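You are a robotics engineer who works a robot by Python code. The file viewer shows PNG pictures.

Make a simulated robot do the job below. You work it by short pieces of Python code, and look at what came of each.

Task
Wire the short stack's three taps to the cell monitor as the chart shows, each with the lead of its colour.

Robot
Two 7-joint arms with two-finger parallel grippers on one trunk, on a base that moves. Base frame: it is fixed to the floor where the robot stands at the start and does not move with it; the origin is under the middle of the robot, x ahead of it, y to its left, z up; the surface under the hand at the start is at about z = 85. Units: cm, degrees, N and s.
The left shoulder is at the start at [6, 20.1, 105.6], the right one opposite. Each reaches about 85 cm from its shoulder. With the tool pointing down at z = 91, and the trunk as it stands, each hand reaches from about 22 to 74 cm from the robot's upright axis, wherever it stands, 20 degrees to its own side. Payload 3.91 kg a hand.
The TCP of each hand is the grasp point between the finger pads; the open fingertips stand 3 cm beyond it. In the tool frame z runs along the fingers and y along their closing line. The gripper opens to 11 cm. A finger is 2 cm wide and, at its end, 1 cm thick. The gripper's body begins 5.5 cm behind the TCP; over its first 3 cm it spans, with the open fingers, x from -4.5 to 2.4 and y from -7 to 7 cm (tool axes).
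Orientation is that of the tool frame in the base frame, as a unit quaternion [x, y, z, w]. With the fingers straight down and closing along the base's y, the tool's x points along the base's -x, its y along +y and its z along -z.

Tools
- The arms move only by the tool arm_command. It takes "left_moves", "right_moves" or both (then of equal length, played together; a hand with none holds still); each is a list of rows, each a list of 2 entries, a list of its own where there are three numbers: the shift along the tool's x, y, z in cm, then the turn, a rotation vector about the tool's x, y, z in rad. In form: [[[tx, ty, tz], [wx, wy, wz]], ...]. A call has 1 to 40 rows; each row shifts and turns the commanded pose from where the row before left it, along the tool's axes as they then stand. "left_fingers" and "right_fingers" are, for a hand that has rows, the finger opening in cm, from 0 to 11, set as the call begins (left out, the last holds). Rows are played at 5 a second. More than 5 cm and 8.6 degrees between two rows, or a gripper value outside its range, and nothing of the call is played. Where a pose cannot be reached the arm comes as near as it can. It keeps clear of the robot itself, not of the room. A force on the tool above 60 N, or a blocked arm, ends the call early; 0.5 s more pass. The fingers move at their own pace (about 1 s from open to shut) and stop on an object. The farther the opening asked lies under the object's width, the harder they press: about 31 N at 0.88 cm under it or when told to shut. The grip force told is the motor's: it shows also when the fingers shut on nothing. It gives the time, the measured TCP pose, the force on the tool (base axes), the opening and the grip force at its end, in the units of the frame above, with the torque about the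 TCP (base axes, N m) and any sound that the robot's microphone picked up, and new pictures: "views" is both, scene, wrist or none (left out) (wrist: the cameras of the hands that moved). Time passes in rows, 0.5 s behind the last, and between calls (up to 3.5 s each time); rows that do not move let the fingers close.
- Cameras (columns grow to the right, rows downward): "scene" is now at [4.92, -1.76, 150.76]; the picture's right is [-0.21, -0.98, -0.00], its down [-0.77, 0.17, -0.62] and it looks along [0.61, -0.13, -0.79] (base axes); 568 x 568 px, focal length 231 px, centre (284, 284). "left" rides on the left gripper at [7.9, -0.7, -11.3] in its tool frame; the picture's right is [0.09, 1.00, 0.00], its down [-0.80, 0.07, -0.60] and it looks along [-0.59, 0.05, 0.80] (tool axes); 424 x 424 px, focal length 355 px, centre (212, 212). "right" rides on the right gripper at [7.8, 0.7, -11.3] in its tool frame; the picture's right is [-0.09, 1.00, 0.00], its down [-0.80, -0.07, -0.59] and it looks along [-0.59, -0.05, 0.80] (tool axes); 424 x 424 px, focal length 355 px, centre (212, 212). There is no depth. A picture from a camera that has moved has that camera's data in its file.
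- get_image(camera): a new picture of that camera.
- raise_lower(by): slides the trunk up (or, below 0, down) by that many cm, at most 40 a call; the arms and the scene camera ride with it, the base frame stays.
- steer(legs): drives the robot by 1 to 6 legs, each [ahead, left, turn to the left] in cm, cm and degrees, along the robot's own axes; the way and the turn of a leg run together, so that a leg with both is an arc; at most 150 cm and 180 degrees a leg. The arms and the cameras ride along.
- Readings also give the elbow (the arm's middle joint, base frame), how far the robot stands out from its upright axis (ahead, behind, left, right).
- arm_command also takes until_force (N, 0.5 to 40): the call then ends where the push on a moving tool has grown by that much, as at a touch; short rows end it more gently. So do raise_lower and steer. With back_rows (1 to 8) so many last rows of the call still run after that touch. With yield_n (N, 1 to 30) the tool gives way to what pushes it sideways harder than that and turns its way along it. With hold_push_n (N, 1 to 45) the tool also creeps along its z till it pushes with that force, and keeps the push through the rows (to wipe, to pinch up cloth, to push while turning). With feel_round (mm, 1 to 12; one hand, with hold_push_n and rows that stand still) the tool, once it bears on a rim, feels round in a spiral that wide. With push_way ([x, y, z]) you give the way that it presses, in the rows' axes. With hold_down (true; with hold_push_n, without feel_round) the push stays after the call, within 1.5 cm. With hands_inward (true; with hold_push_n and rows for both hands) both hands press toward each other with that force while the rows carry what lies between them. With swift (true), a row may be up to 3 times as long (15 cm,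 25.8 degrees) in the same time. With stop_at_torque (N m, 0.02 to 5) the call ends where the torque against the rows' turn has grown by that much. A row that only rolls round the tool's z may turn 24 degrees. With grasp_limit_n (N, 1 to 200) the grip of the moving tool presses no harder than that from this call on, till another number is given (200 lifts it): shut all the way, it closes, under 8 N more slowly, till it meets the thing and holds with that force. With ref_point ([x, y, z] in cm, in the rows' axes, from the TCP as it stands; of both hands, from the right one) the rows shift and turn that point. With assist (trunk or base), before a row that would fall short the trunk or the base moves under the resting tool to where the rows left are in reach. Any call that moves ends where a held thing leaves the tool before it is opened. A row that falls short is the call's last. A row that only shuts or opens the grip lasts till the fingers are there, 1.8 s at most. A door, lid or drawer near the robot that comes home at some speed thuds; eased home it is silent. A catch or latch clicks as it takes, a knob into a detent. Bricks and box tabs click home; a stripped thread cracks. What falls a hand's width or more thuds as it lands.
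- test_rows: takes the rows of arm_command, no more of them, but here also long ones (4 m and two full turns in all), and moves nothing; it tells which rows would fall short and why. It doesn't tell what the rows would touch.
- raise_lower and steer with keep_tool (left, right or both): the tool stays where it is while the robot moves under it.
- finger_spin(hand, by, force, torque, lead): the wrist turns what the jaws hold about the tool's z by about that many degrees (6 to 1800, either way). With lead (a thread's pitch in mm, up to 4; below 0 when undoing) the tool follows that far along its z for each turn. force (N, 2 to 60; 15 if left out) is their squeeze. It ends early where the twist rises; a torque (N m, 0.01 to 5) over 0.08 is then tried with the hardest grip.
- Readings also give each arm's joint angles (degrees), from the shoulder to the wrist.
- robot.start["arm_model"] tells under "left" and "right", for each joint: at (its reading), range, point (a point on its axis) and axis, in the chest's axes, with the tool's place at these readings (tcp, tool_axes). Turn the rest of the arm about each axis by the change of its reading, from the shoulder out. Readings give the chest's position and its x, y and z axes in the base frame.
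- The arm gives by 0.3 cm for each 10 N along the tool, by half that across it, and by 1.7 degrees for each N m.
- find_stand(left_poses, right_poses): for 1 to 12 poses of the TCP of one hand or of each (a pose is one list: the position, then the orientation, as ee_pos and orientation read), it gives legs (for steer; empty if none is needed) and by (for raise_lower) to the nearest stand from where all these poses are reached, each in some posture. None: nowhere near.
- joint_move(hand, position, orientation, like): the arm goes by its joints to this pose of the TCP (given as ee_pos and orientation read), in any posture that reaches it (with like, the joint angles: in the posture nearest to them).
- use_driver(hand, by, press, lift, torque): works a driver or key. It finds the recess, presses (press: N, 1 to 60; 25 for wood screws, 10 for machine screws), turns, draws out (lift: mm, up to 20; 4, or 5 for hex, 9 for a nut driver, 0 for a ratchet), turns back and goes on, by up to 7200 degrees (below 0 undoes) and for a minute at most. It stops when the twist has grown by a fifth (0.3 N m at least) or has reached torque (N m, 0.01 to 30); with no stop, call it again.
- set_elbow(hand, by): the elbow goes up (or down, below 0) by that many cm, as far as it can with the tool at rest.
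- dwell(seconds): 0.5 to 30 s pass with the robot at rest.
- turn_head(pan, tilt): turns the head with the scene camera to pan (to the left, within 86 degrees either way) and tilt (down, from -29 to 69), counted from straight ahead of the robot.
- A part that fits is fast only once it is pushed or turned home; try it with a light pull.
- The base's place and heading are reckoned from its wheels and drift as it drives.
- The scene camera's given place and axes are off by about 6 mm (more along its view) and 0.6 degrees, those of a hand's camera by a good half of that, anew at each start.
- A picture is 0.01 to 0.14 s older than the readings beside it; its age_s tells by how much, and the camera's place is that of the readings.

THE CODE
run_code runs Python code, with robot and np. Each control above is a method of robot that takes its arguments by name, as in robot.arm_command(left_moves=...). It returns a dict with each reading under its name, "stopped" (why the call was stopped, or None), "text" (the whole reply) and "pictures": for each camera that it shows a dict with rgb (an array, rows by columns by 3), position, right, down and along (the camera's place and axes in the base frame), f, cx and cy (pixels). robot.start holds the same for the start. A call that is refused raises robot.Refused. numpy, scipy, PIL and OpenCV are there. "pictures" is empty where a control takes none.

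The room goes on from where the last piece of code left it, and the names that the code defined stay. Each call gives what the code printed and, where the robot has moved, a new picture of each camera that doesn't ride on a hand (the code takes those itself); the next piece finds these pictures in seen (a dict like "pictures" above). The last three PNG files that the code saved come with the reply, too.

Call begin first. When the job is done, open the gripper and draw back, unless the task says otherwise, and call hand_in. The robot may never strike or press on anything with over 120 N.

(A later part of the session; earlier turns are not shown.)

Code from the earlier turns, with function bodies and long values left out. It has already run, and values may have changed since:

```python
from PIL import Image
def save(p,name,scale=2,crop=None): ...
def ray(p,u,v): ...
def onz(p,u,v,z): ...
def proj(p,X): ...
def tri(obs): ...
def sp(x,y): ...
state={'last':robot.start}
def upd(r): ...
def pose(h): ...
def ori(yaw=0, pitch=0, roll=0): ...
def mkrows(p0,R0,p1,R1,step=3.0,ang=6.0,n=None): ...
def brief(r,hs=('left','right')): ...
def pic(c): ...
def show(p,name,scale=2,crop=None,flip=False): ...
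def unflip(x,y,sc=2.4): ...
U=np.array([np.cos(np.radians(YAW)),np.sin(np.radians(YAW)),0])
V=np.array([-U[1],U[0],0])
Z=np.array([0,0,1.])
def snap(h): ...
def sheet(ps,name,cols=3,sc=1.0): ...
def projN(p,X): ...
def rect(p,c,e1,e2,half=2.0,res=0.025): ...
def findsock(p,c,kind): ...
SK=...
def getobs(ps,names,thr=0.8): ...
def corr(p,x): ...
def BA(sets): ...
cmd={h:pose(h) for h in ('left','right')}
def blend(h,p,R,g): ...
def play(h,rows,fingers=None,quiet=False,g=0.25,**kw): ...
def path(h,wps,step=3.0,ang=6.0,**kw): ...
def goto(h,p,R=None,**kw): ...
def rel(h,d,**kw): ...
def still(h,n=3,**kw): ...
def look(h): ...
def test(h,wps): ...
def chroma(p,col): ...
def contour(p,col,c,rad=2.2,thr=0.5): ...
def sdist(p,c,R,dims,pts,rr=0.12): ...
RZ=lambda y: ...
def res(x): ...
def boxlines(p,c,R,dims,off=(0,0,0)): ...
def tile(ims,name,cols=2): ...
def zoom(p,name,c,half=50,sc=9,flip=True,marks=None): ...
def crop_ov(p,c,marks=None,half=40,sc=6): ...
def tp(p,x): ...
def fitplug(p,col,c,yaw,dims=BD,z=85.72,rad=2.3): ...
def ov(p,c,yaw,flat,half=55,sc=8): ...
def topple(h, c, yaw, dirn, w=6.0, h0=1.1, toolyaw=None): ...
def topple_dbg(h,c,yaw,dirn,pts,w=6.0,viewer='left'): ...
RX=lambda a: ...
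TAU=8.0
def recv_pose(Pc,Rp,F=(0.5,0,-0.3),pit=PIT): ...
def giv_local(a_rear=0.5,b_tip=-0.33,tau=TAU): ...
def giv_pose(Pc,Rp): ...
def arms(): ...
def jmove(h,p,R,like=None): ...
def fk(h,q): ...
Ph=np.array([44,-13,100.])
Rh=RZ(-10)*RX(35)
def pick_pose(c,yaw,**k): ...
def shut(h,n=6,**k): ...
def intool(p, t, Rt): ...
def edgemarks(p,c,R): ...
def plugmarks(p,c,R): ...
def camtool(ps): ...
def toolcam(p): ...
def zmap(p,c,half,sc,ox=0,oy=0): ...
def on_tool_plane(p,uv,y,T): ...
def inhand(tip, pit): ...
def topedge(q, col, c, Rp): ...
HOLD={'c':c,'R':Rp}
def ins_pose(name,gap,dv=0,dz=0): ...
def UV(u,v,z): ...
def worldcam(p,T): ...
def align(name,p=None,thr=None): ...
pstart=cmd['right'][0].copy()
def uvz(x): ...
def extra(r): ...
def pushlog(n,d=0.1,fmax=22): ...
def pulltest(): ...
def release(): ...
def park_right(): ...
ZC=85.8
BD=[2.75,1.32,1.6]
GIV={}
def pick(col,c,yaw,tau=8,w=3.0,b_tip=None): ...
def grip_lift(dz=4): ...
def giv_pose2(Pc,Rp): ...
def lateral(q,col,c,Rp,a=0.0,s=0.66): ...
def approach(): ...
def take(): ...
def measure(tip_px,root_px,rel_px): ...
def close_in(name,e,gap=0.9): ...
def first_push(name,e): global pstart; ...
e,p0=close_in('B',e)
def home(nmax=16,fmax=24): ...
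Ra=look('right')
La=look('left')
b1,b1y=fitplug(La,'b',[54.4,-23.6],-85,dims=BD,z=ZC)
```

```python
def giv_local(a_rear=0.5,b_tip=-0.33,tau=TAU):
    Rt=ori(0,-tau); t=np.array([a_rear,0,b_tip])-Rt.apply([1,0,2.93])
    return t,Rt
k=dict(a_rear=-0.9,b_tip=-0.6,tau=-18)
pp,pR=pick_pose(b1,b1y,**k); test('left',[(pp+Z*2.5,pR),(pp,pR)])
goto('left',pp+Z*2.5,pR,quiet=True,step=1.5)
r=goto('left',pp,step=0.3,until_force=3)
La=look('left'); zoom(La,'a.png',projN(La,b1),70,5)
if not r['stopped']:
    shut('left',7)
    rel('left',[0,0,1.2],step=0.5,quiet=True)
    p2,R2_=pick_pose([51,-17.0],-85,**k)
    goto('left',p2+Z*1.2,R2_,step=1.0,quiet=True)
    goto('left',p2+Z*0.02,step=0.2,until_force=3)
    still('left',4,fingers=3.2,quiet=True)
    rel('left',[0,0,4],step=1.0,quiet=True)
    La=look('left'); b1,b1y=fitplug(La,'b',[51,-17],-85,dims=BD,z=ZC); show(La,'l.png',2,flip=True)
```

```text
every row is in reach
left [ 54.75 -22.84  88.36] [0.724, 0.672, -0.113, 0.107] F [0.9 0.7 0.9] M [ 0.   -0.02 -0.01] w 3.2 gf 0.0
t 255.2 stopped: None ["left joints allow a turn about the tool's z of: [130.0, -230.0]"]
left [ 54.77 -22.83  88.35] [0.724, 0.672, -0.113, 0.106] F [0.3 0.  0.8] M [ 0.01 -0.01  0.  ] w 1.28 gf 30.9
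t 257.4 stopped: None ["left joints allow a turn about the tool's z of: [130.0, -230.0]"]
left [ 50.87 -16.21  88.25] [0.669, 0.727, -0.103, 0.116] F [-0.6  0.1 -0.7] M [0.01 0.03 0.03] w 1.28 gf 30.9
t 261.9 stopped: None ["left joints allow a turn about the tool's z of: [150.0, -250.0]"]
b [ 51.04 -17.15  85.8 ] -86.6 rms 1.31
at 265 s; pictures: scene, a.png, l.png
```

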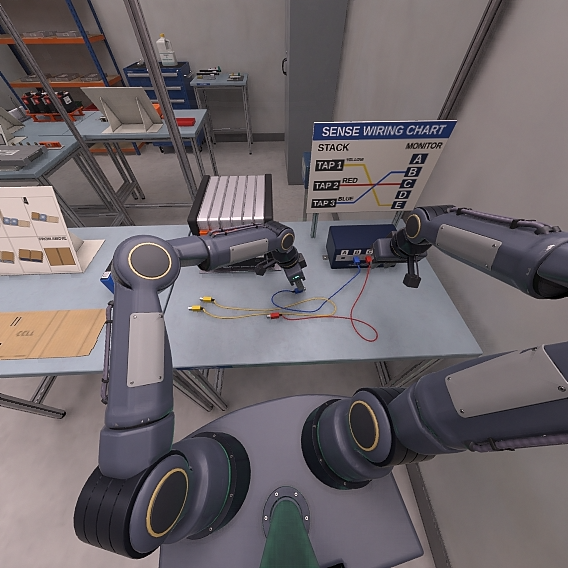

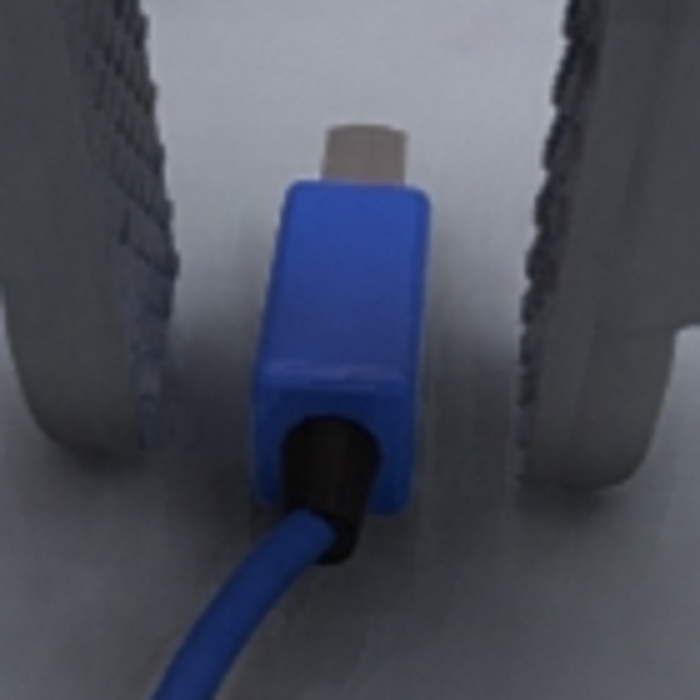

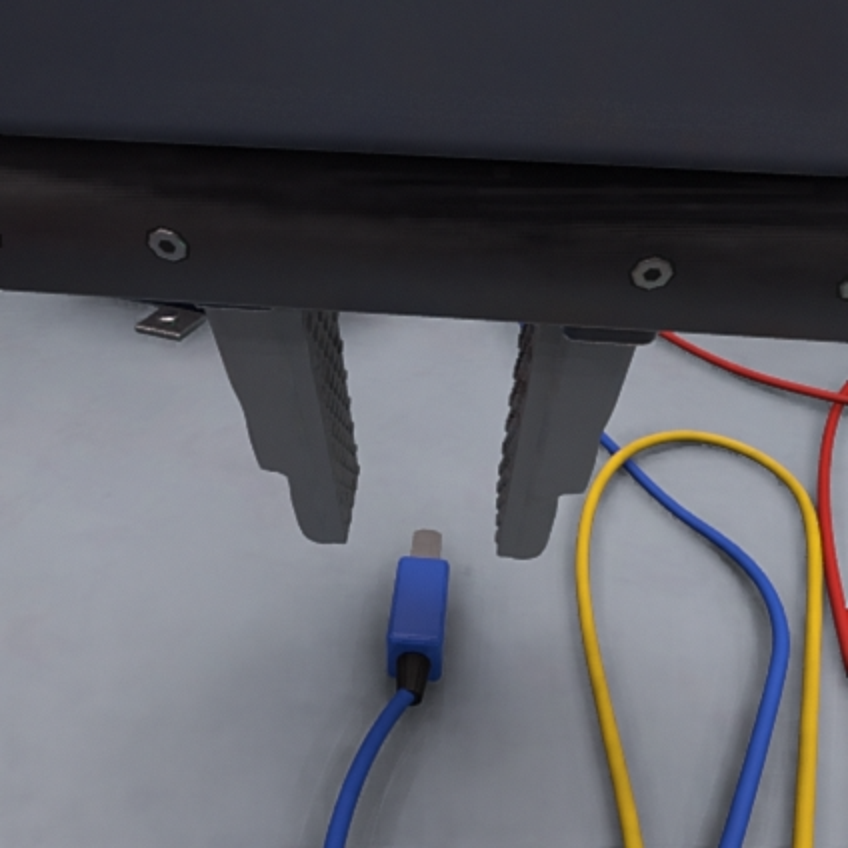

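```python
r=pick('b',b1,b1y,tau=4)
if not r['stopped']:
    grip_lift()
    gp,gR=giv_pose2(Ph,Rh)
    path('left',[(np.array([47,-15,98.]),ori(-50,-4)),(np.array([45,-12,101.]),ori(-10,-4)),(gp,gR)],step=2,ang=5)
    arms()
```

```text
b [ 50.86 -17.15  85.8 ] -85.3 rms 1.0
b [ 51.   -17.18  85.8 ] -85.3 rms 0.98
left [ 51.25 -18.85  88.14] [0.678, 0.734, 0.024, -0.026] F [ 0.3  0.  -0.4] M [-0.02 -0.02  0.  ] w 3.0 gf 0.0
t 268.2 stopped: None ["left joints allow a turn about the tool's z of: [150.0, -210.0]"]
left [ 51.21 -18.88  88.17] [0.678, 0.734, 0.024, -0.028] F [-0.8  0.4  0.3] M [ 0.02 -0.02 -0.02] w 1.32 gf 31.4
t 270.6 stopped: None ["left joints allow a turn about the tool's z of: [150.0, -210.0]"]
left [ 51.35 -18.75  92.14] [0.678, 0.734, 0.024, -0.028] F [ 0.5 -0.5  0.1] M [-0.04 -0.01 -0.01] w 1.32 gf 31.1
t 272.2 stopped: None ["left joints allow a turn about the tool's z of: [140.0, -210.0]"]
left [ 45.91 -11.35 101.13] [0.092, 0.881, -0.46, -0.068] F [-0.1 -0.6 -0.1] M [ 0.01 -0.04  0.02] w 1.32 gf 30.9
t 279.0 stopped: None ["left joints allow a turn about the tool's z of: [220.0, -190.0]"]
left [7.2, 55.4, 44.9, 87.5, 1.0, 45.4, 11.7] elbow [33.57, 30.05, 122.6]
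right [6.7, -3.5, -9.6, 113.5, -23.0, 40.5, 3.0] elbow [4.0, -31.0, 137.18]
out [55.4, 28.7, 37.6, 42.5] chest [0.2, -0.07, 105.49] base [0.06, -0.07, 0.2]
at 279 s; pictures: scene, a.png
```

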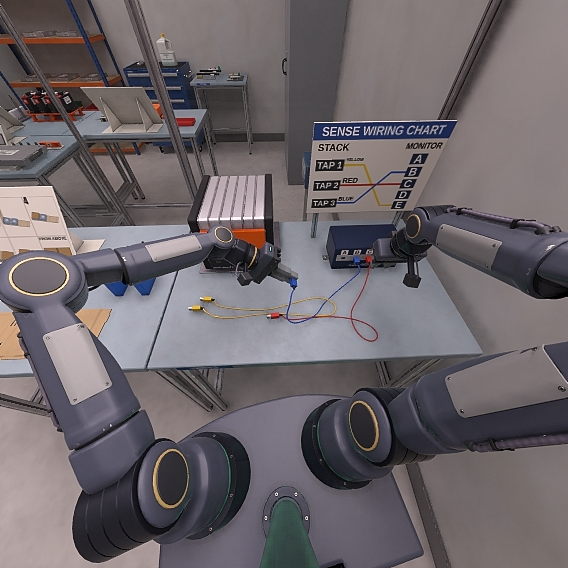

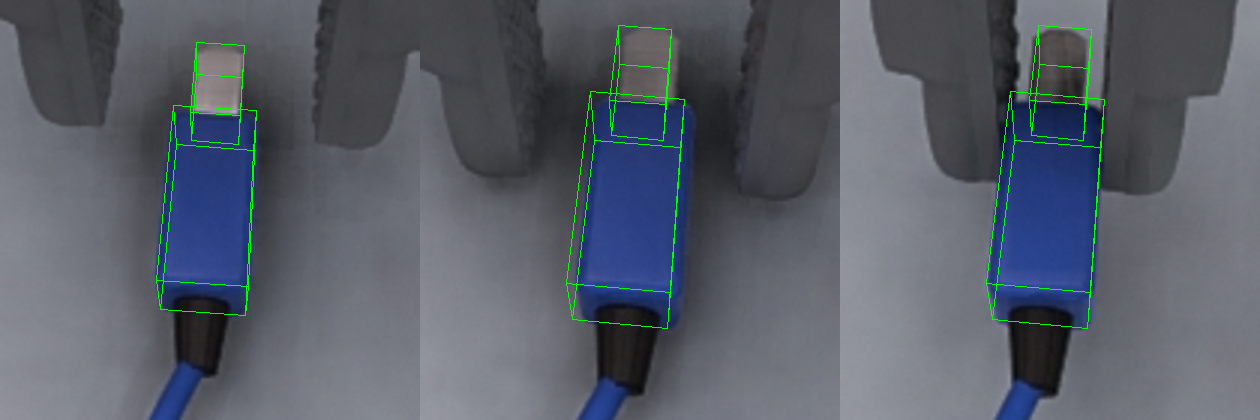

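```python
r=approach()
if not r['stopped'] and abs(GIV['db'])<0.45: take()
```

```text
right [ 42.24 -13.81 101.32] [0.158, 0.911, 0.265, 0.273] F [0.  0.  0.1] M [ 0.07  0.   -0.02] w 3.6 gf 0.1
t 284.9 stopped: None ["right joints allow a turn about the tool's z of: [220.0, -260.0]"]
lateral 0.18249999999996636 1.7049999999999637
[0.2, -1.0, 0.7] [-0.4, 1.0, -0.8]
right [ 42.19 -13.66 101.4 ] [0.156, 0.911, 0.267, 0.273] F [-0.2  0.7 -0.3] M [ 0.   -0.03  0.07] w 1.56 gf 30.9
t 288.4 stopped: None ["right joints allow a turn about the tool's z of: [220.0, -260.0]"]
left [ 45.91 -11.33 101.15] [0.092, 0.88, -0.46, -0.069] F [ 0.1 -0.4 -0.1] M [ 0.    0.02 -0.04] w 1.32 gf 30.8
t 288.4 stopped: None ["right joints allow a turn about the tool's z of: [220.0, -260.0]"]
left [ 47.54  -9.11 102.9 ] [0.092, 0.881, -0.46, -0.069] F [0.6 0.3 0.2] M [-0.02  0.   -0.01] w 4.0 gf 0.0
t 291.7 stopped: None ["left joints allow a turn about the tool's z of: [220.0, -190.0]"]
at 292 s; pictures: scene, a.png, l.png
```

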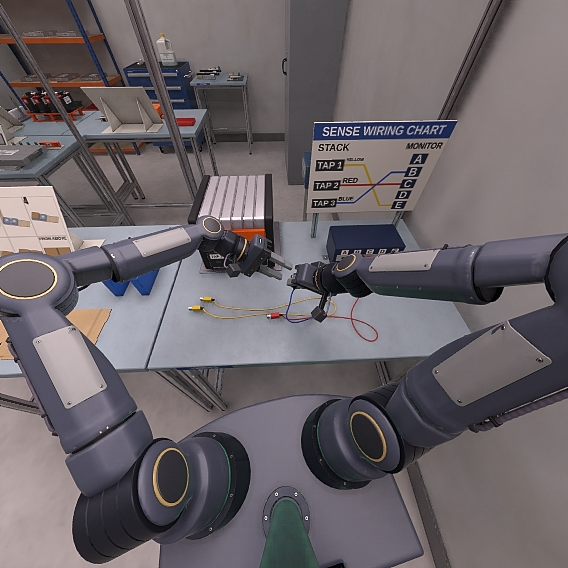

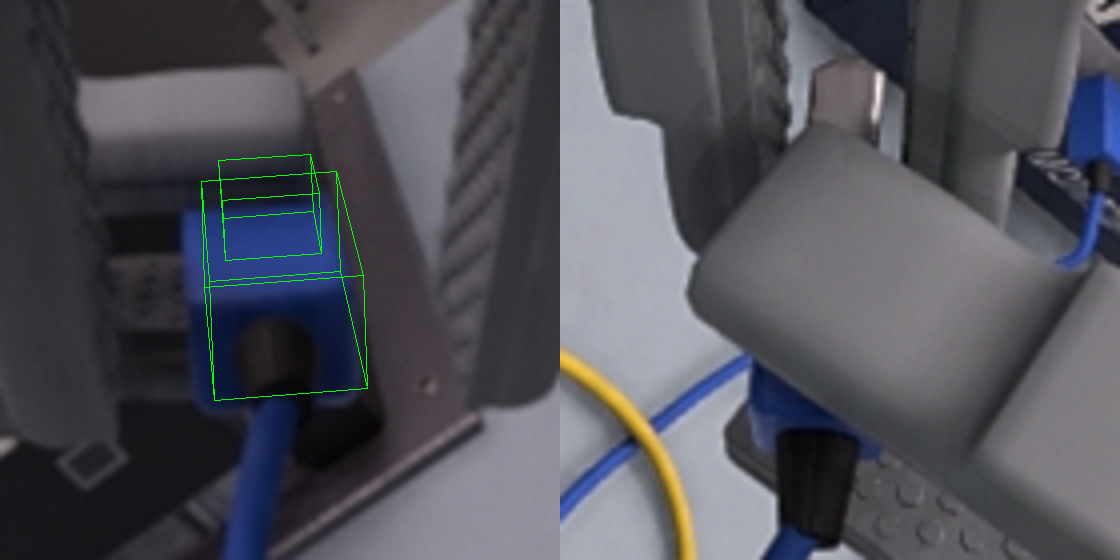

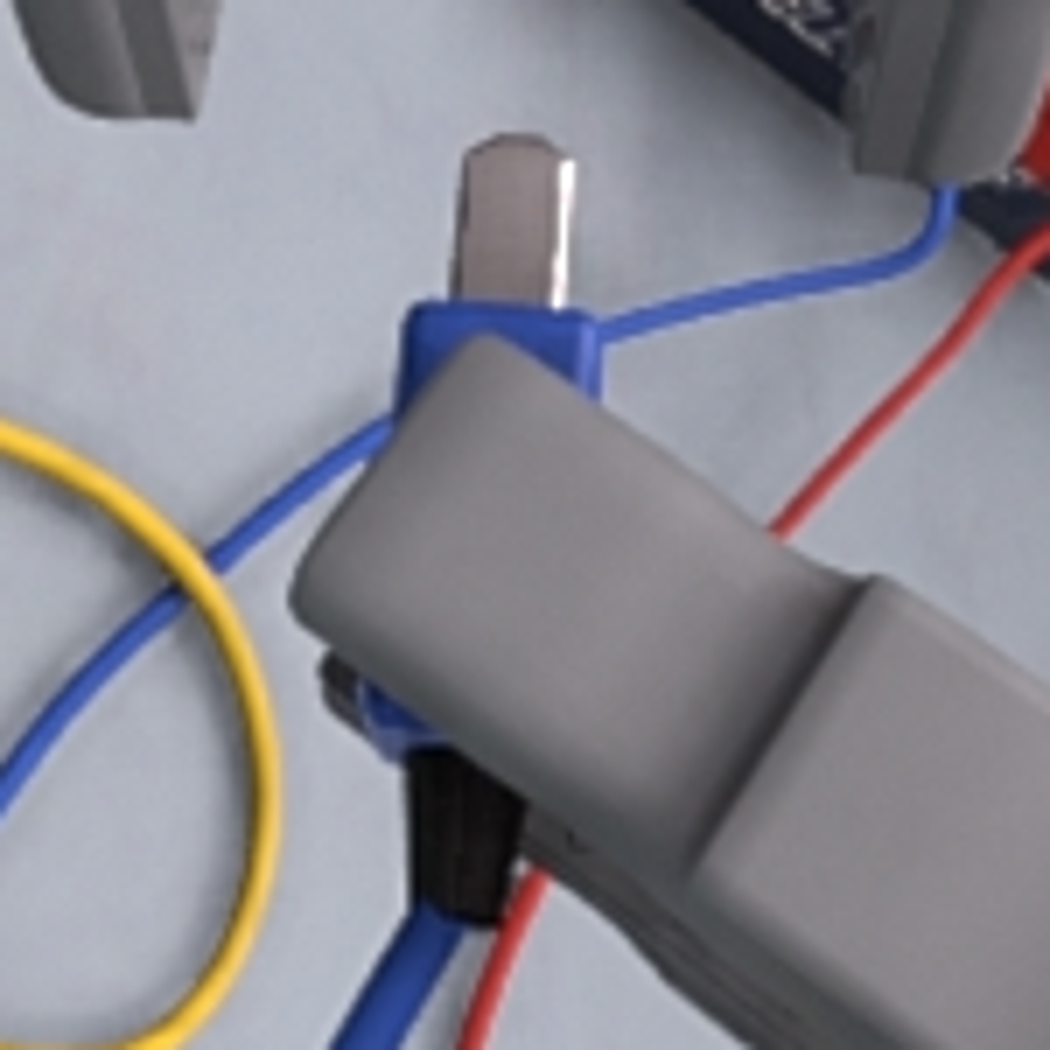

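```python
measure((519,134),(505,303),(466,820))
def fingergap():
    F=np.array([-1,0,2.95]); print('finger corner behind body front by',round(1.375-HOLD['R'].inv().apply(F-HOLD['c'])[0],2))
fingergap()
def park_left():
    path('left',[(gp+Rh.apply([2,8,0]),gR),(np.array([44,10,106.]),ori(-25,5)),(np.array([44,20,104.]),ori(-45,15))],quiet=True,step=2.5)
park_left()
p5,R5=ins_pose('T3',6); p2,_=ins_pose('T3',2)
test('right',[(np.array([47,-9,99.]),ori(-10,30)),(p5+Z*1.5,R5),(p2,R5),(p2+U*3.5,R5)])
path('right',[(np.array([47,-9,99.]),ori(-10,30)),(p5+Z*1.5,R5),(p2,R5)],step=1.5,ang=5)
Ra=look('right');show(Ra,'r.png',2,flip=True); e=align('T3',Ra); arms()
```

```text
pitch 31.2 c [-0.52  0.05  2.4 ] ds 0.11 db 0.04 1.72
finger corner behind body front by 0.68
every row is in reach
right [56.92 -3.59 93.04] [0.087, 0.96, -0.024, 0.265] F [0.4 0.8 0. ] M [-0.04 -0.04  0.01] w 1.56 gf 30.5
t 300.5 stopped: None ["right joints allow a turn about the tool's z of: [180.0, -260.0]"]
T2 0.91 T3 0.69 | shift [-0.01  0.17 -0.07] tip-socket (u,v,z) [-2.04  0.16 -0.09] axis [ 0.    0.33 -0.36]
left [24.8, 13.3, 34.0, 106.6, -21.8, 54.8, -27.2] elbow [13.08, 34.14, 135.27]
right [-54.3, 57.0, -44.1, 93.2, -1.1, 22.4, 37.6] elbow [22.53, -4.68, 130.73]
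out [59.6, 28.7, 41.9, 29.7] chest [0.18, -0.04, 105.44] base [0.06, -0.07, 0.2]
at 300 s; pictures: scene, a.png, r.png
```

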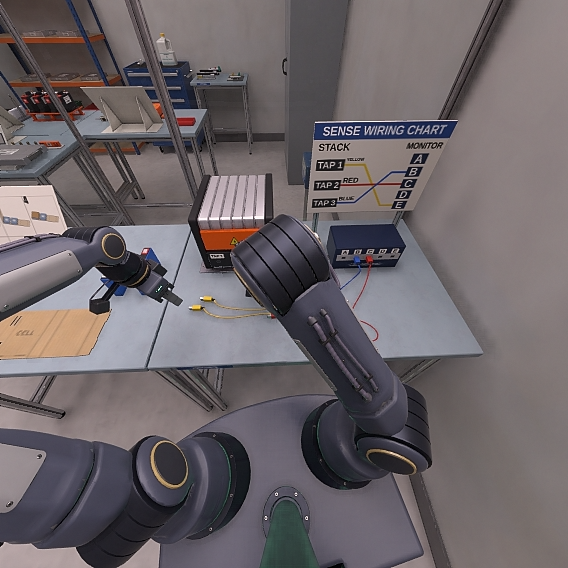

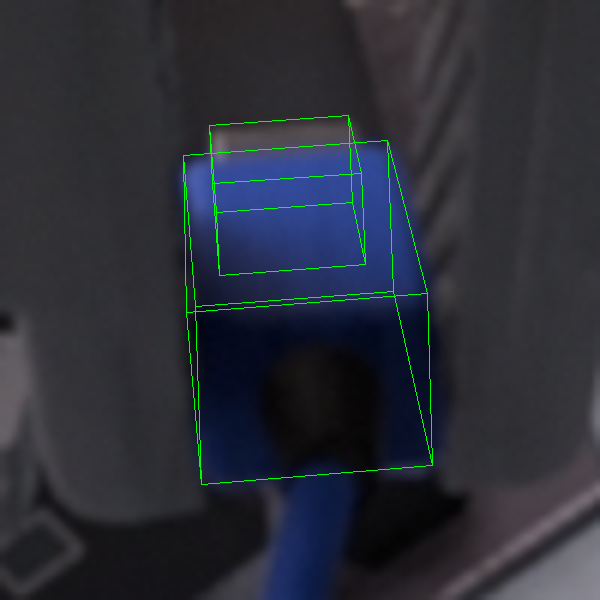

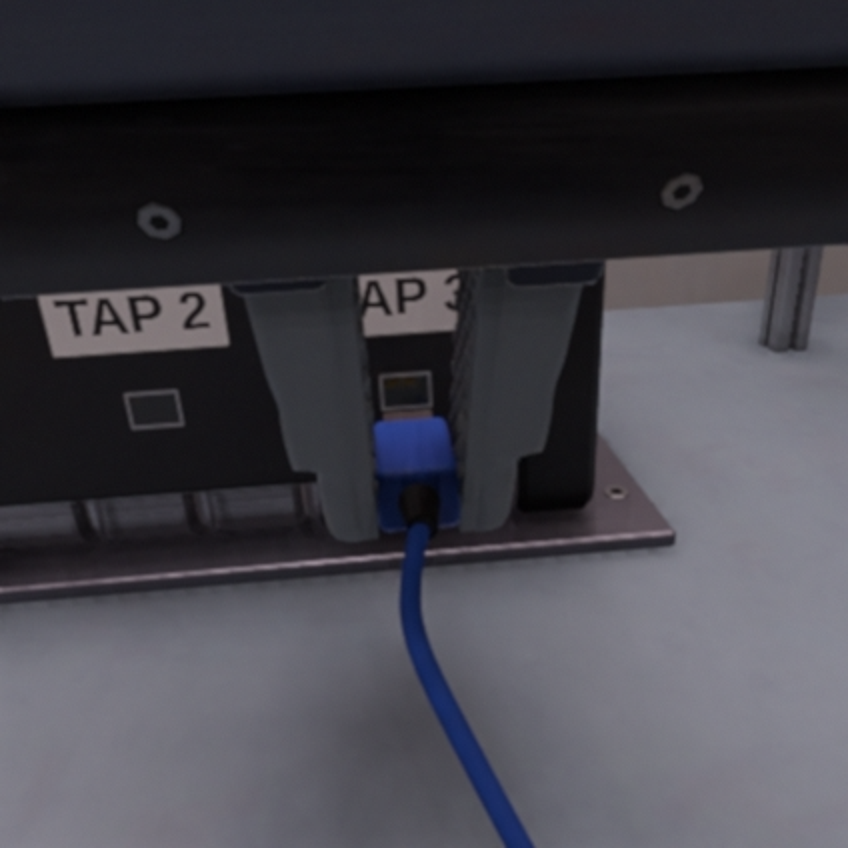

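```python
e=align('T3',Ra,thr=0.6)
rel('right',-V*e[1]-Z*(e[2]+0.0),quiet=True,g=0)
p0=look('right'); e=align('T3',p0,thr=0.6)
def aimview(name,p,e):
    # draw where the nose would meet the face if pushed straight along its axis
    q=toolcam(p); c,Rp=HOLD['c'],HOLD['R']; tip=c+Rp.apply([2.625-e[0],0,0])
    cr=np.array([[0,.585,.4],[0,-.585,.4],[0,-.585,-.4],[0,.585,-.4],[0,.585,.4]])
    return zoom(q,None,projN(q,tip),40,8,marks=[projN(q,tip+Rp.apply(cr))]+plugmarks(q,c,Rp)[12:])
Image.fromarray(aimview('T3',p0,e)).save('a.png')
```

```text
T2 0.91 T3 0.69 | shift [-0.06  0.13 -0.07] tip-socket (u,v,z) [-2.1   0.12 -0.09] axis [ 0.    0.33 -0.36]
T2 0.9 T3 0.5 | shift [-0.01  0.17  0.03] tip-socket (u,v,z) [-2.04  0.04  0.1 ] axis [ 0.    0.33 -0.36]
at 301 s; pictures: scene, a.png
```

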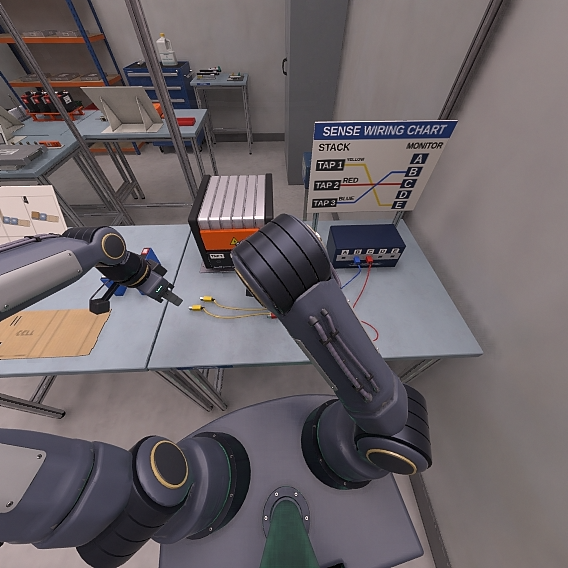

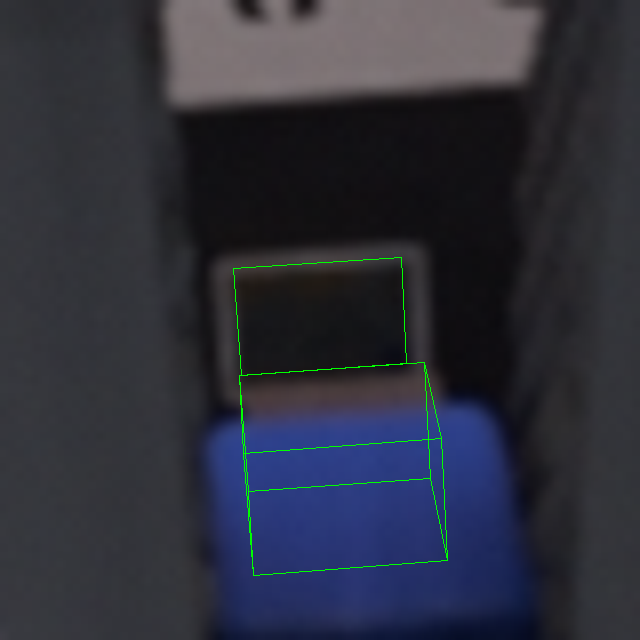

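```python
e[1]=0.02
d=first_push('T3',e)
Ra=look('right'); zoom(Ra,'a.png',projN(Ra,SK['T3']),50,6)
if d>0.55:
    ok=home()
    Ra=look('right'); zoom(Ra,'b.png',projN(Ra,SK['T3']),50,6)
```

```text
right [59.92 -4.15 93.23] [0.088, 0.96, -0.024, 0.263] F [-2.4  0.2 -0.1] M [ 0.02  0.16 -0.03] w 1.55 gf 30.7
t 308.7 stopped: stopped in row 33 (right hand): the force on the tool changed by as much as was asked; the commanded pose now lies on the row's line, as far along as the tool got ["right joints allow a turn about the tool's z of: [180.0, -250.0]", "stopped in row 33 (right hand): the force on the tool changed by as much as was asked; the commanded pose now lies on the row's line, as far along as the tool got"]
depth 0.95 [0.95 0.16 0.22] [-2.4  -0.22 -0.1 ] ["stopped in row 33 (right hand): the force on the tool changed by as much as was asked; the commanded pose now lies on the row's line, as far along as the tool got"]
pos [0.95 0.16 0.22] F [-2.51  0.08 -0.06] []
pos [0.95 0.15 0.23] F [-3.46  0.97  0.03] []
pos [0.96 0.16 0.24] F [-6.68 -0.14 -0.06] []
pos [0.99 0.17 0.25] F [-8.82 -0.33  0.34] []
pos [1.11 0.17 0.34] F [-10.28  -0.24  -0.01] []
pos [1.15 0.17 0.33] F [-11.14  -0.78   0.22] []
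pos [1.34 0.11 0.14] F [-9.11  0.47 -0.21] []
pos [1.36 0.12 0.15] F [-8.94 -0.39  0.12] []
pos [1.51 0.03 0.08] F [-9.17  1.08 -0.41] ['heard: snap']
pos [1.56 0.02 0.08] F [-10.57   1.74  -0.06] []
pos [1.66 0.12 0.17] F [-14.03   0.72   0.23] []
pos [1.66 0.12 0.17] F [-16.2    0.53  -0.19] []
at 317 s; pictures: scene, a.png, b.png
```

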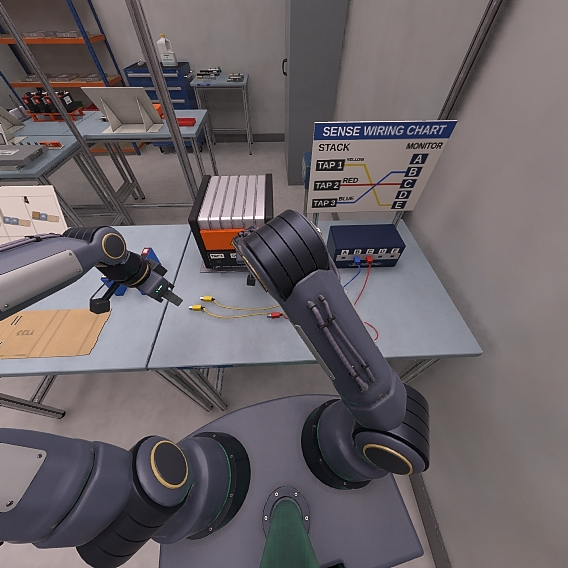

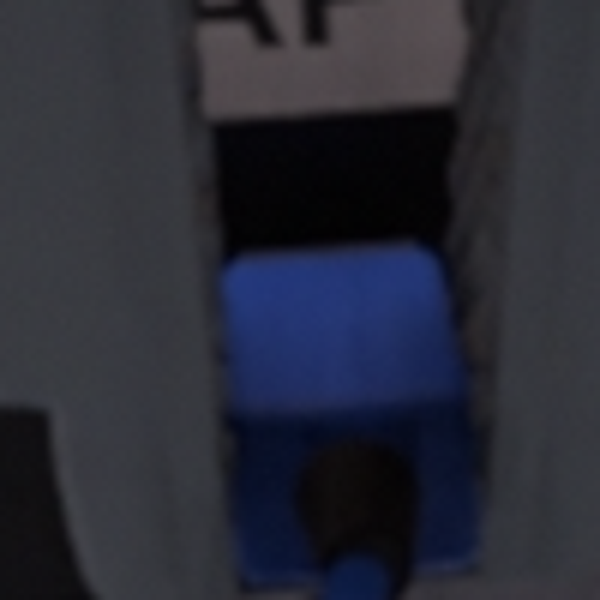

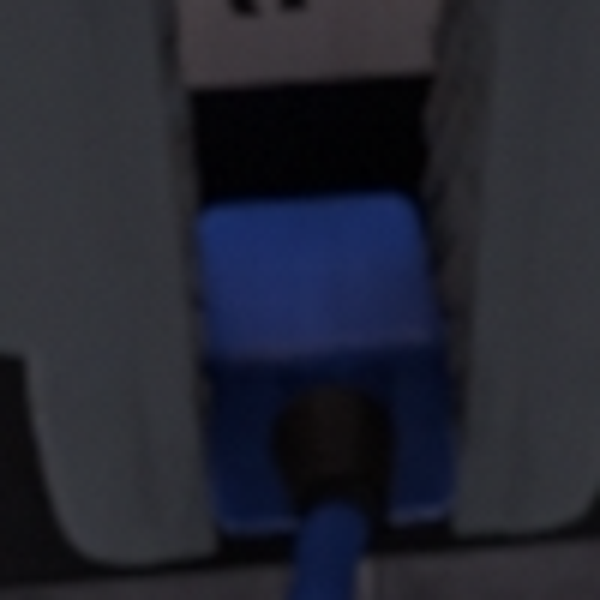

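```python
pulltest(); release()
Ra=look('right'); show(Ra,'r.png',1.6,flip=True)
path('right',[(np.array([46,-12,104.]),ori(-10,20)),(np.array([41,-37,106.]),ori(-10,15))],quiet=True)
arms()
S=pic('scene'); show(S,'s.png',5,(175,235,405,355))
```

```text
eased [-7.75  0.97  0.21]
pull [-2.98  1.53 -0.17] [-0.02 -0.01 -0.03] []
pull [-2.15  1.77  0.07] [-0.02 -0.01 -0.03] []
pull [0.21 2.54 0.02] [-0.03 -0.02 -0.05] []
pull [ 2.59  1.16 -0.05] [-0.03 -0.01 -0.05] []
relaxed [0.7  0.48 0.02]
right [57.05 -3.85 99.04] [0.086, 0.959, -0.023, 0.269] F [-0.4  1.2 -0.1] M [-0.01 -0.01  0.01] w 2.7 gf 0.1
t 328.6 stopped: None ["right joints allow a turn about the tool's z of: [180.0, -250.0]"]
left [24.7, 13.4, 34.0, 106.5, -21.9, 54.8, -27.1] elbow [13.1, 34.54, 135.2]
right [-45.5, 3.3, -63.4, 105.4, -16.4, 52.7, -2.7] elbow [7.39, -30.71, 137.69]
out [48.7, 28.7, 41.7, 42.9] chest [0.1, -0.01, 105.34] base [0.06, -0.07, 0.2]
at 332 s; pictures: scene, r.png, s.png
```

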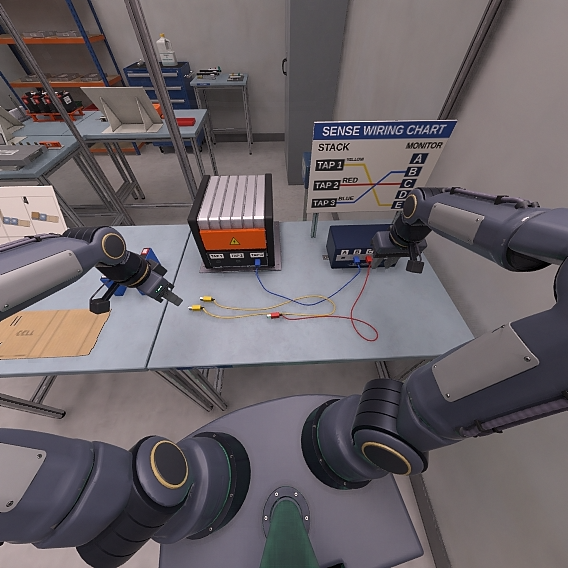

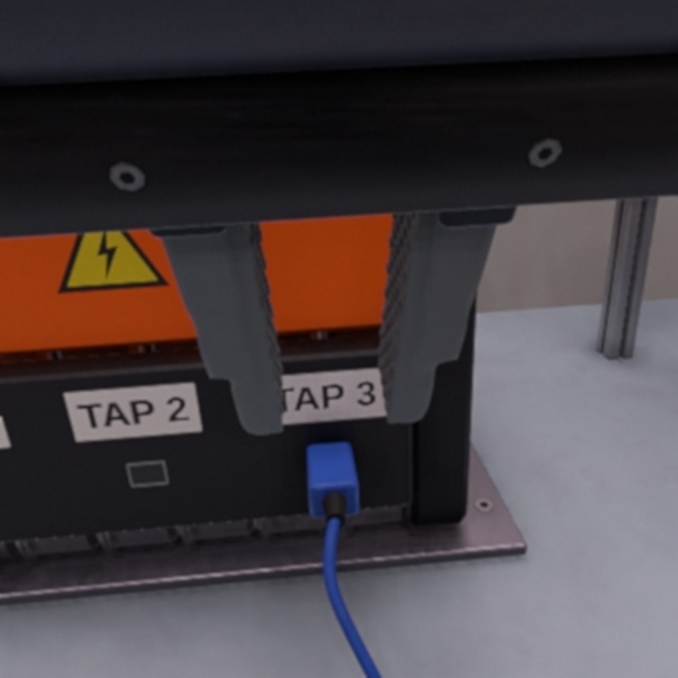

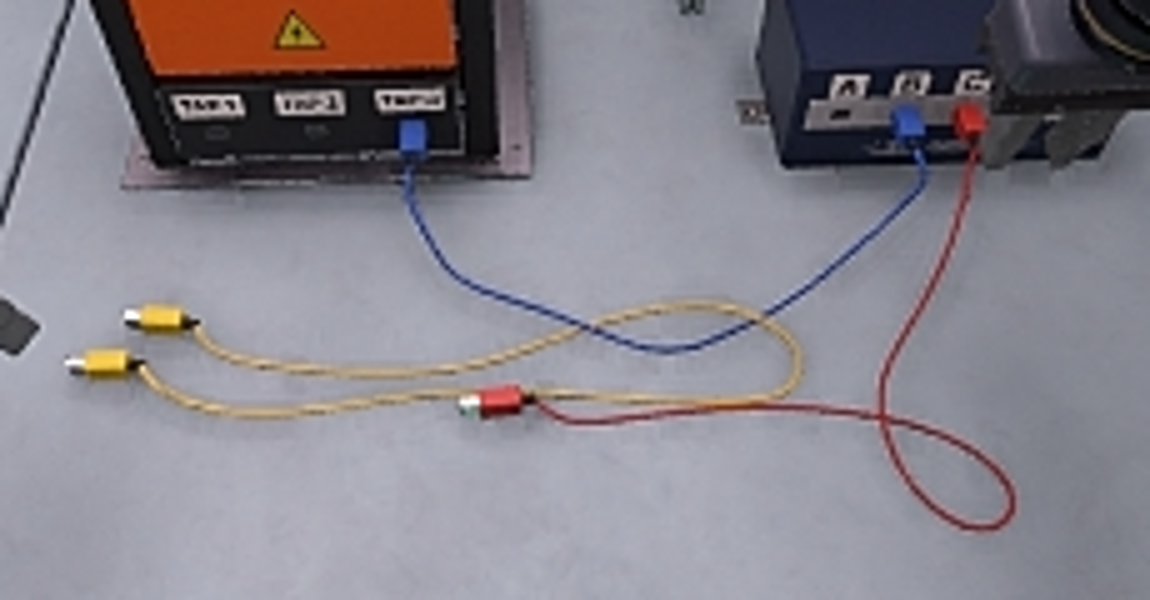

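```python
goto('right',[40,-35,109],ori(-10,20),quiet=True)
jmove('right',[40,-35,109],ori(-10,20),like=[40,-5,27,115,-22,42,6])
path('left',[(np.array([47,18,101.]),ori(10,-5)),(np.array([51,18.5,93.5]),ori(79,-8))],fingers=3.0,step=2)
La=look('left'); y2,y2y=fitplug(La,'y',[51.2,18],79,dims=BD,z=ZC); y1,y1y=fitplug(La,'y',[54,14],79,dims=BD,z=ZC)
show(La,'l.png',2,flip=True); arms()
```

```text
right [ 39.93 -34.93 109.05] [0.086, 0.981, -0.017, 0.172] F [ 0.3 -0.8 -0.3] M [0.01 0.05 0.01] w 2.7 gf 0.1
t 337.0 stopped: None []
left [24.7, 13.4, 34.0, 106.5, -21.9, 54.8, -27.1] elbow [13.11, 34.28, 135.25]
right [38.9, -5.5, 26.5, 108.9, -19.4, 52.5, 3.3] elbow [3.66, -29.6, 137.68]
out [48.6, 28.7, 41.8, 40.5] chest [0.1, 0.07, 105.4] base [0.06, -0.07, 0.2]
left [51.08 18.5  93.4 ] [-0.637, 0.768, -0.046, -0.054] F [-0.1  0.   1.1] M [ 0.02  0.01 -0.04] w 2.97 gf 0.1
t 341.9 stopped: None ["left joints allow a turn about the tool's z of: [290.0, -130.0]"]
y [51.19 18.09 85.8 ] 78.7 rms 0.57
y [54.08 14.43 85.8 ] 73.2 rms 0.38
left [1.5, 37.1, 5.1, 89.8, -18.0, 56.4, 92.6] elbow [26.22, 29.76, 130.45]
right [38.8, -5.6, 26.4, 108.9, -19.3, 52.5, 3.2] elbow [3.41, -29.55, 137.89]
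out [57.2, 28.7, 36.7, 40.5] chest [0.15, 0.06, 105.4] base [0.06, -0.07, 0.2]
at 342 s; pictures: scene, l.png
```

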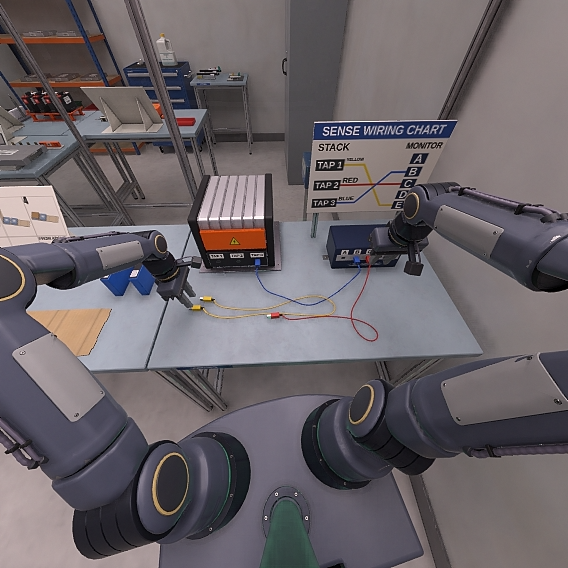

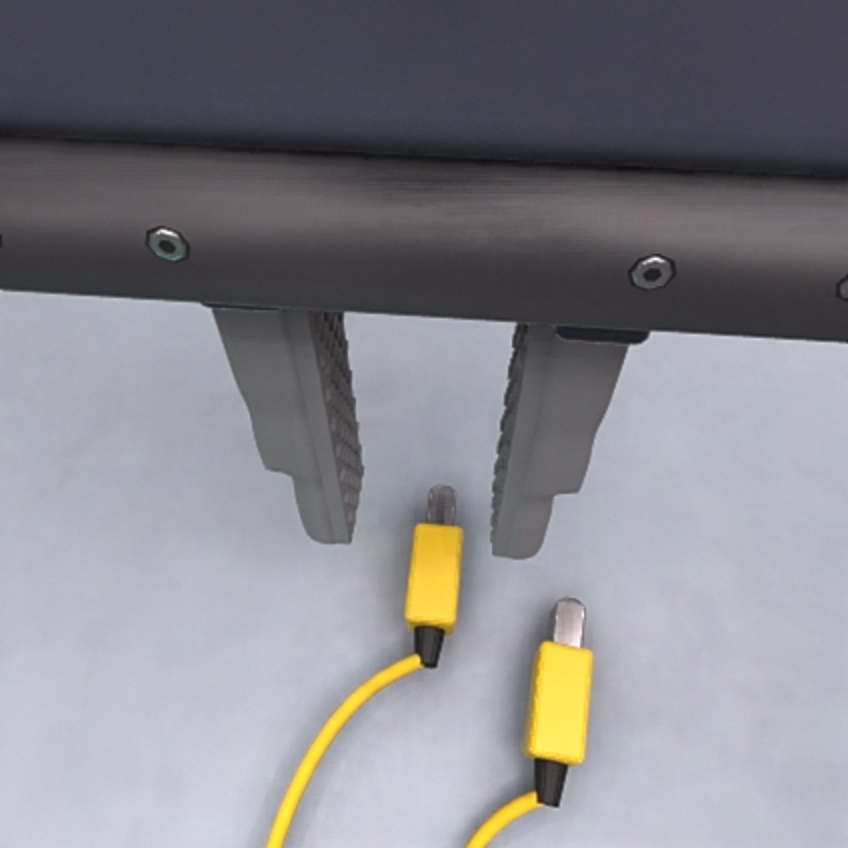

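```python
r=pick('y',y2,y2y,tau=6)
if not r['stopped']:
    grip_lift()
    gp,gR=giv_pose2(Ph,Rh)
    path('left',[(np.array([48,12,101.]),ori(60,-6)),(np.array([46,0,105.]),ori(20,-6)),(np.array([45,-10,103.]),ori(-10,-6)),(gp,gR)],step=2,ang=5)
    arms()
```

```text
y [51.2  18.11 85.8 ] 77.8 rms 0.62
y [51.13 17.88 85.8 ] 77.8 rms 0.63
left [51.72 19.72 88.14] [-0.628, 0.776, -0.034, -0.042] F [ 0.1 -1.   0.4] M [ 0.01  0.   -0.05] w 2.97 gf 0.1
t 345.9 stopped: None ["left joints allow a turn about the tool's z of: [290.0, -140.0]"]
left [51.71 19.72 88.17] [-0.628, 0.776, -0.033, -0.043] F [-0.8  0.   0.4] M [ 0.   -0.01 -0.01] w 1.3 gf 31.0
t 347.8 stopped: None ["left joints allow a turn about the tool's z of: [290.0, -140.0]"]
left [51.48 19.57 92.24] [-0.628, 0.776, -0.034, -0.042] F [-0.4 -0.1 -0.2] M [-0.05 -0.04  0.  ] w 1.3 gf 31.2
t 349.4 stopped: None ["left joints allow a turn about the tool's z of: [290.0, -140.0]"]
left [ 46.18 -11.36 101.39] [0.103, 0.879, -0.458, -0.086] F [-0.5  0.2 -0.9] M [-0.03  0.02 -0.02] w 1.3 gf 30.9
t 356.6 stopped: None ["left joints allow a turn about the tool's z of: [220.0, -190.0]"]
left [10.1, 60.0, 52.3, 84.7, -8.8, 49.7, 18.4] elbow [34.75, 30.66, 119.82]
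right [38.8, -5.6, 26.4, 109.0, -19.3, 52.3, 3.2] elbow [3.27, -29.79, 137.85]
out [56.8, 28.7, 38.4, 40.5] chest [0.26, -0.03, 105.53] base [0.06, -0.07, 0.2]
at 357 s; pictures: scene, a.png
```

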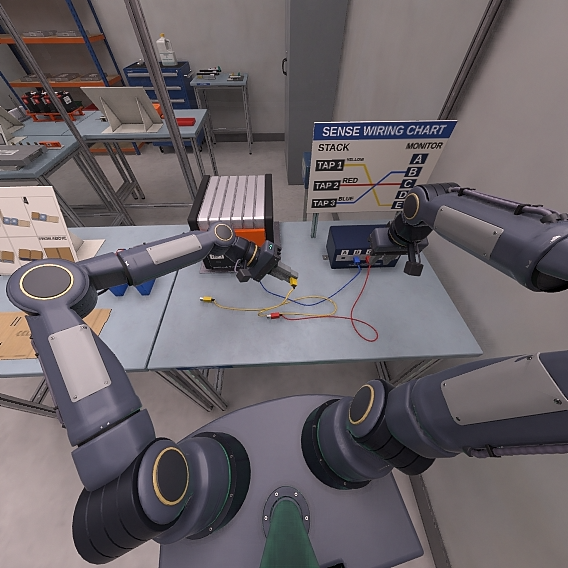

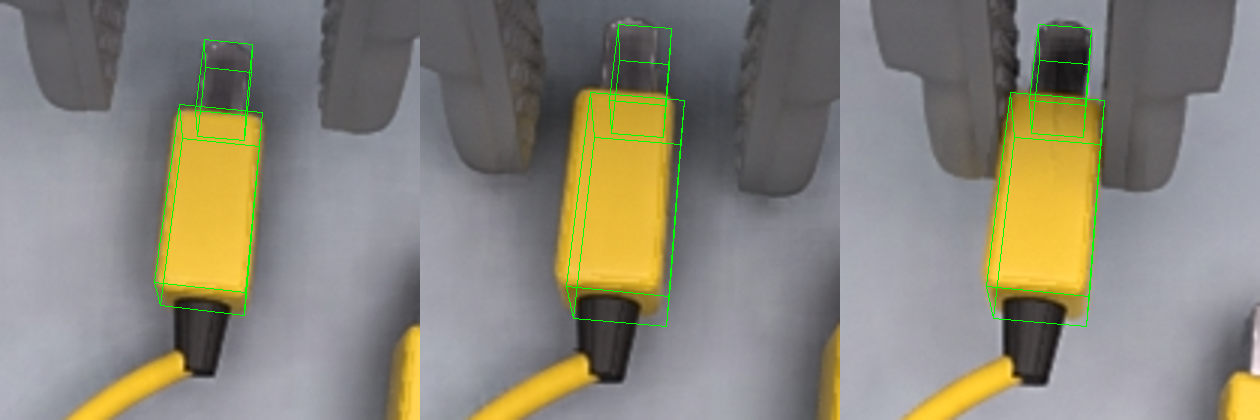

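```python
r=approach()
if not r['stopped'] and abs(GIV['db'])<0.45: take()
```

```text
right [ 41.98 -13.59 101.39] [0.158, 0.911, 0.268, 0.272] F [-0.3 -0.5  0.4] M [-0.04 -0.01  0.03] w 3.59 gf 0.1
t 362.6 stopped: None ["right joints allow a turn about the tool's z of: [210.0, -260.0]"]
lateral 0.13499999999996737 1.7299999999999631
[-0.6, -0.2, -0.5] [-0.5, -0.7, 0.1]
right [ 41.98 -13.54 101.42] [0.159, 0.911, 0.268, 0.271] F [-0.1  0.2 -0.7] M [-0.02  0.01 -0.05] w 1.55 gf 31.2
t 366.1 stopped: None ["right joints allow a turn about the tool's z of: [210.0, -260.0]"]
left [ 46.16 -11.36 101.4 ] [0.103, 0.88, -0.456, -0.086] F [-0.9  0.4 -0.4] M [0.03 0.   0.  ] w 1.3 gf 32.0
t 366.1 stopped: None ["right joints allow a turn about the tool's z of: [210.0, -260.0]"]
left [ 47.42  -9.09 103.06] [0.103, 0.88, -0.456, -0.087] F [-0.3  0.4  0.2] M [ 0.   -0.01  0.02] w 3.98 gf 0.0
t 369.5 stopped: None ["left joints allow a turn about the tool's z of: [220.0, -190.0]"]
at 369 s; pictures: scene, a.png, l.png
```

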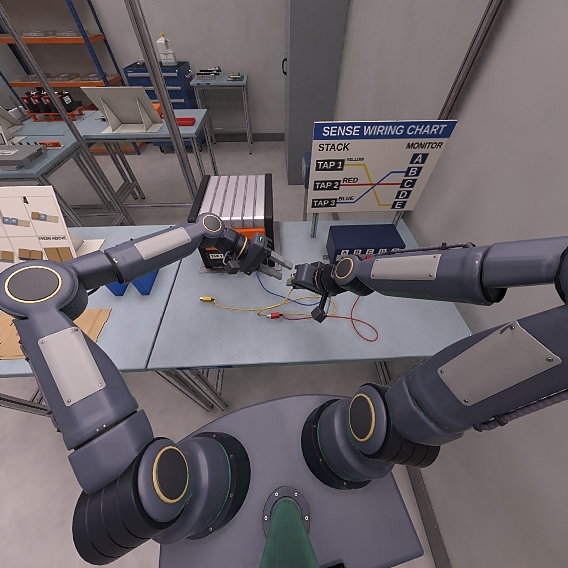

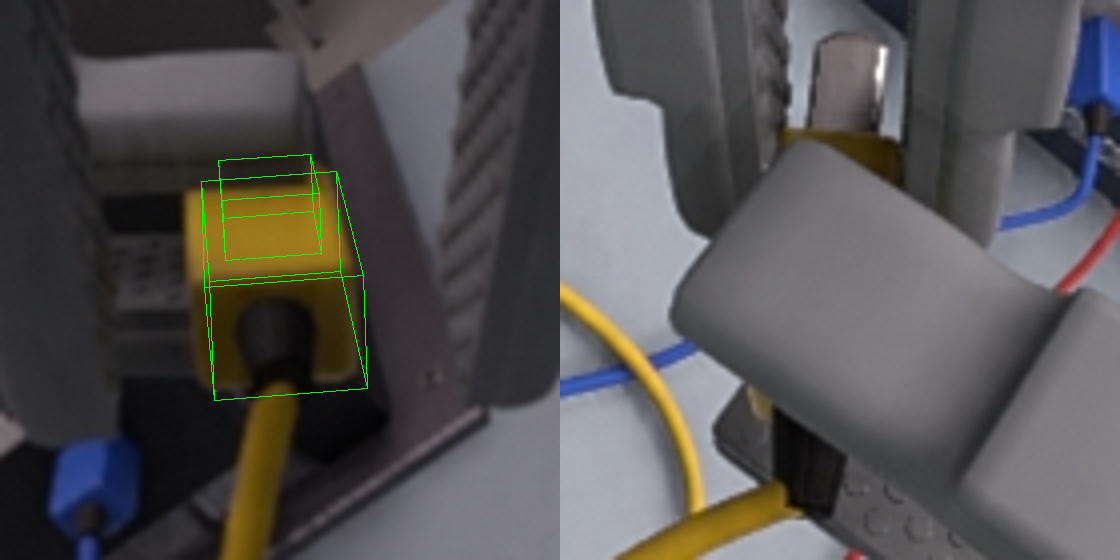

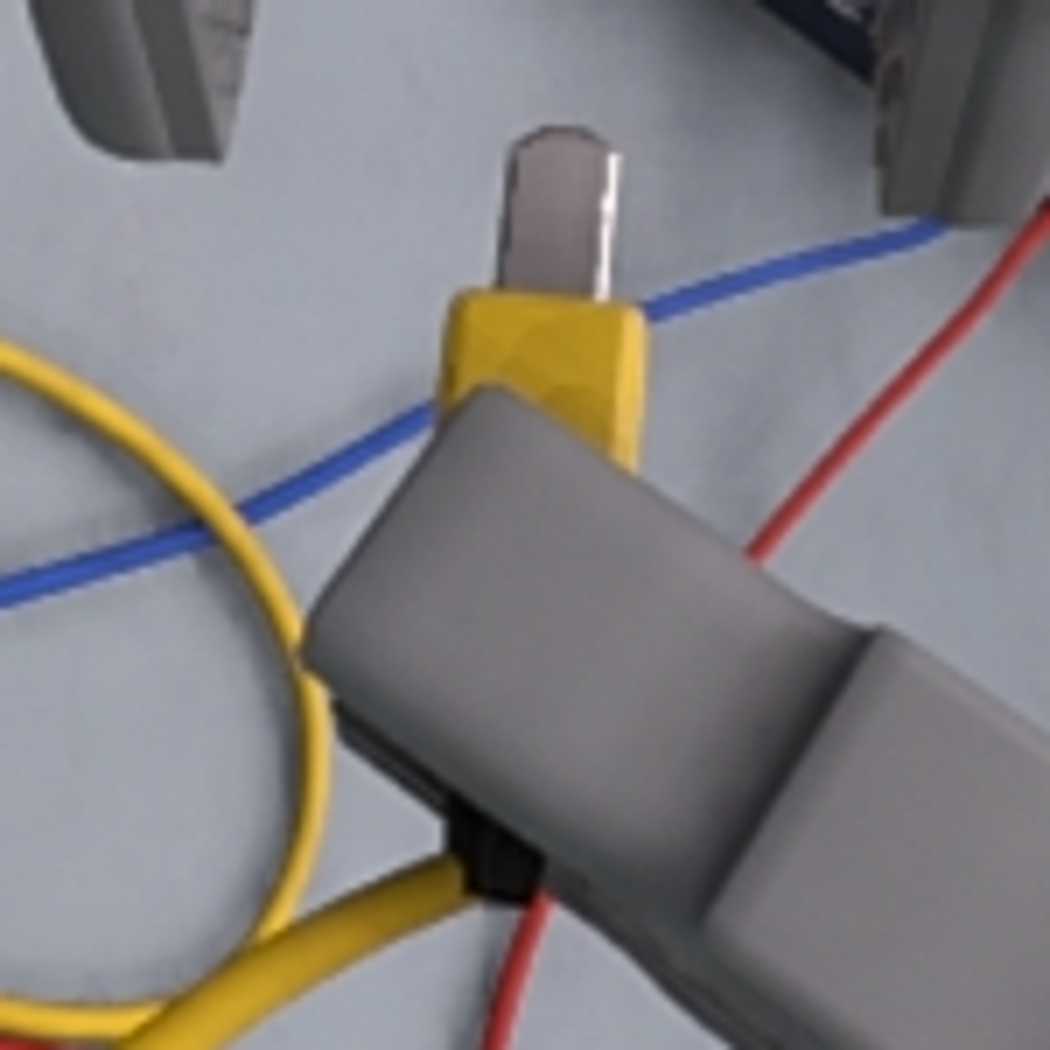

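```python
measure((563,127),(548,292),(497,860)); fingergap()
goto('left',gp+Rh.apply([1,8,0]),quiet=True)
p5,R5=ins_pose('E',6); p2,_=ins_pose('E',2.4)
path('right',[(np.array([43,-28,101.]),ori(-10,30)),(np.array([44,-45,99.]),R5)],step=1.5,ang=5); arms()
if state['last']['stands out'][3]<54:
    goto('right',p5+Z*2,R5,step=1.2,until_force=6); arms()
    if state['last']['stands out'][3]<57:
        goto('right',p2,R5,step=1.0); arms()
        Ra=look('right');show(Ra,'r.png',2,flip=True); e=align('E',Ra)
```

```text
pitch 29.7 c [-0.89  0.05  2.36] ds 0.06 db 0.05 1.68
finger corner behind body front by 0.98
right [ 43.91 -45.13  98.88] [0.085, 0.962, -0.021, 0.258] F [-0.3 -0.4 -0.3] M [0.01 0.   0.  ] w 1.55 gf 30.9
t 375.3 stopped: None ["right joints allow a turn about the tool's z of: [250.0, -200.0]"]
left [16.1, 53.8, 55.1, 81.3, -5.6, 60.8, 16.4] elbow [32.15, 34.32, 121.6]
right [29.1, 9.4, -4.3, 109.0, -4.6, 23.4, -24.9] elbow [10.74, -34.12, 135.95]
out [58.8, 28.7, 42.0, 50.5] chest [0.15, -0.19, 105.46] base [0.06, -0.07, 0.2]
right [ 44.12 -51.36  94.82] [0.085, 0.964, -0.019, 0.253] F [ 0.5 -0.3 -0.9] M [0.04 0.01 0.02] w 1.55 gf 31.3
t 378.8 stopped: None ["right joints allow a turn about the tool's z of: [260.0, -190.0]"]
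left [16.1, 53.8, 55.1, 81.3, -5.6, 60.8, 16.4] elbow [32.15, 34.32, 121.6]
right [42.3, 17.9, 0.5, 101.2, 6.3, 23.1, -42.0] elbow [13.75, -37.62, 133.14]
out [58.8, 28.7, 42.0, 56.7] chest [0.16, -0.21, 105.46] base [0.06, -0.07, 0.2]
right [ 47.76 -52.01  92.79] [0.084, 0.963, -0.023, 0.256] F [-0.2  0.1  0.2] M [0.01 0.02 0.01] w 1.55 gf 30.9
t 380.2 stopped: None ["right joints allow a turn about the tool's z of: [260.0, -180.0]"]
left [16.1, 53.8, 55.1, 81.3, -5.6, 60.8, 16.4] elbow [32.15, 34.32, 121.6]
right [39.0, 24.5, -1.0, 95.4, 4.5, 21.8, -38.8] elbow [16.89, -39.17, 131.37]
out [58.8, 28.7, 42.0, 57.3] chest [0.14, -0.0, 105.43] base [0.06, -0.07, 0.2]
C 0.51 D 0.97 E 0.98 | shift [ 0.02 -0.03 -0.08] tip-socket (u,v,z) [-2.39 -0.04 -0.09] axis [-0.07 -0.1   0.01]
at 380 s; pictures: scene, a.png, r.png
```

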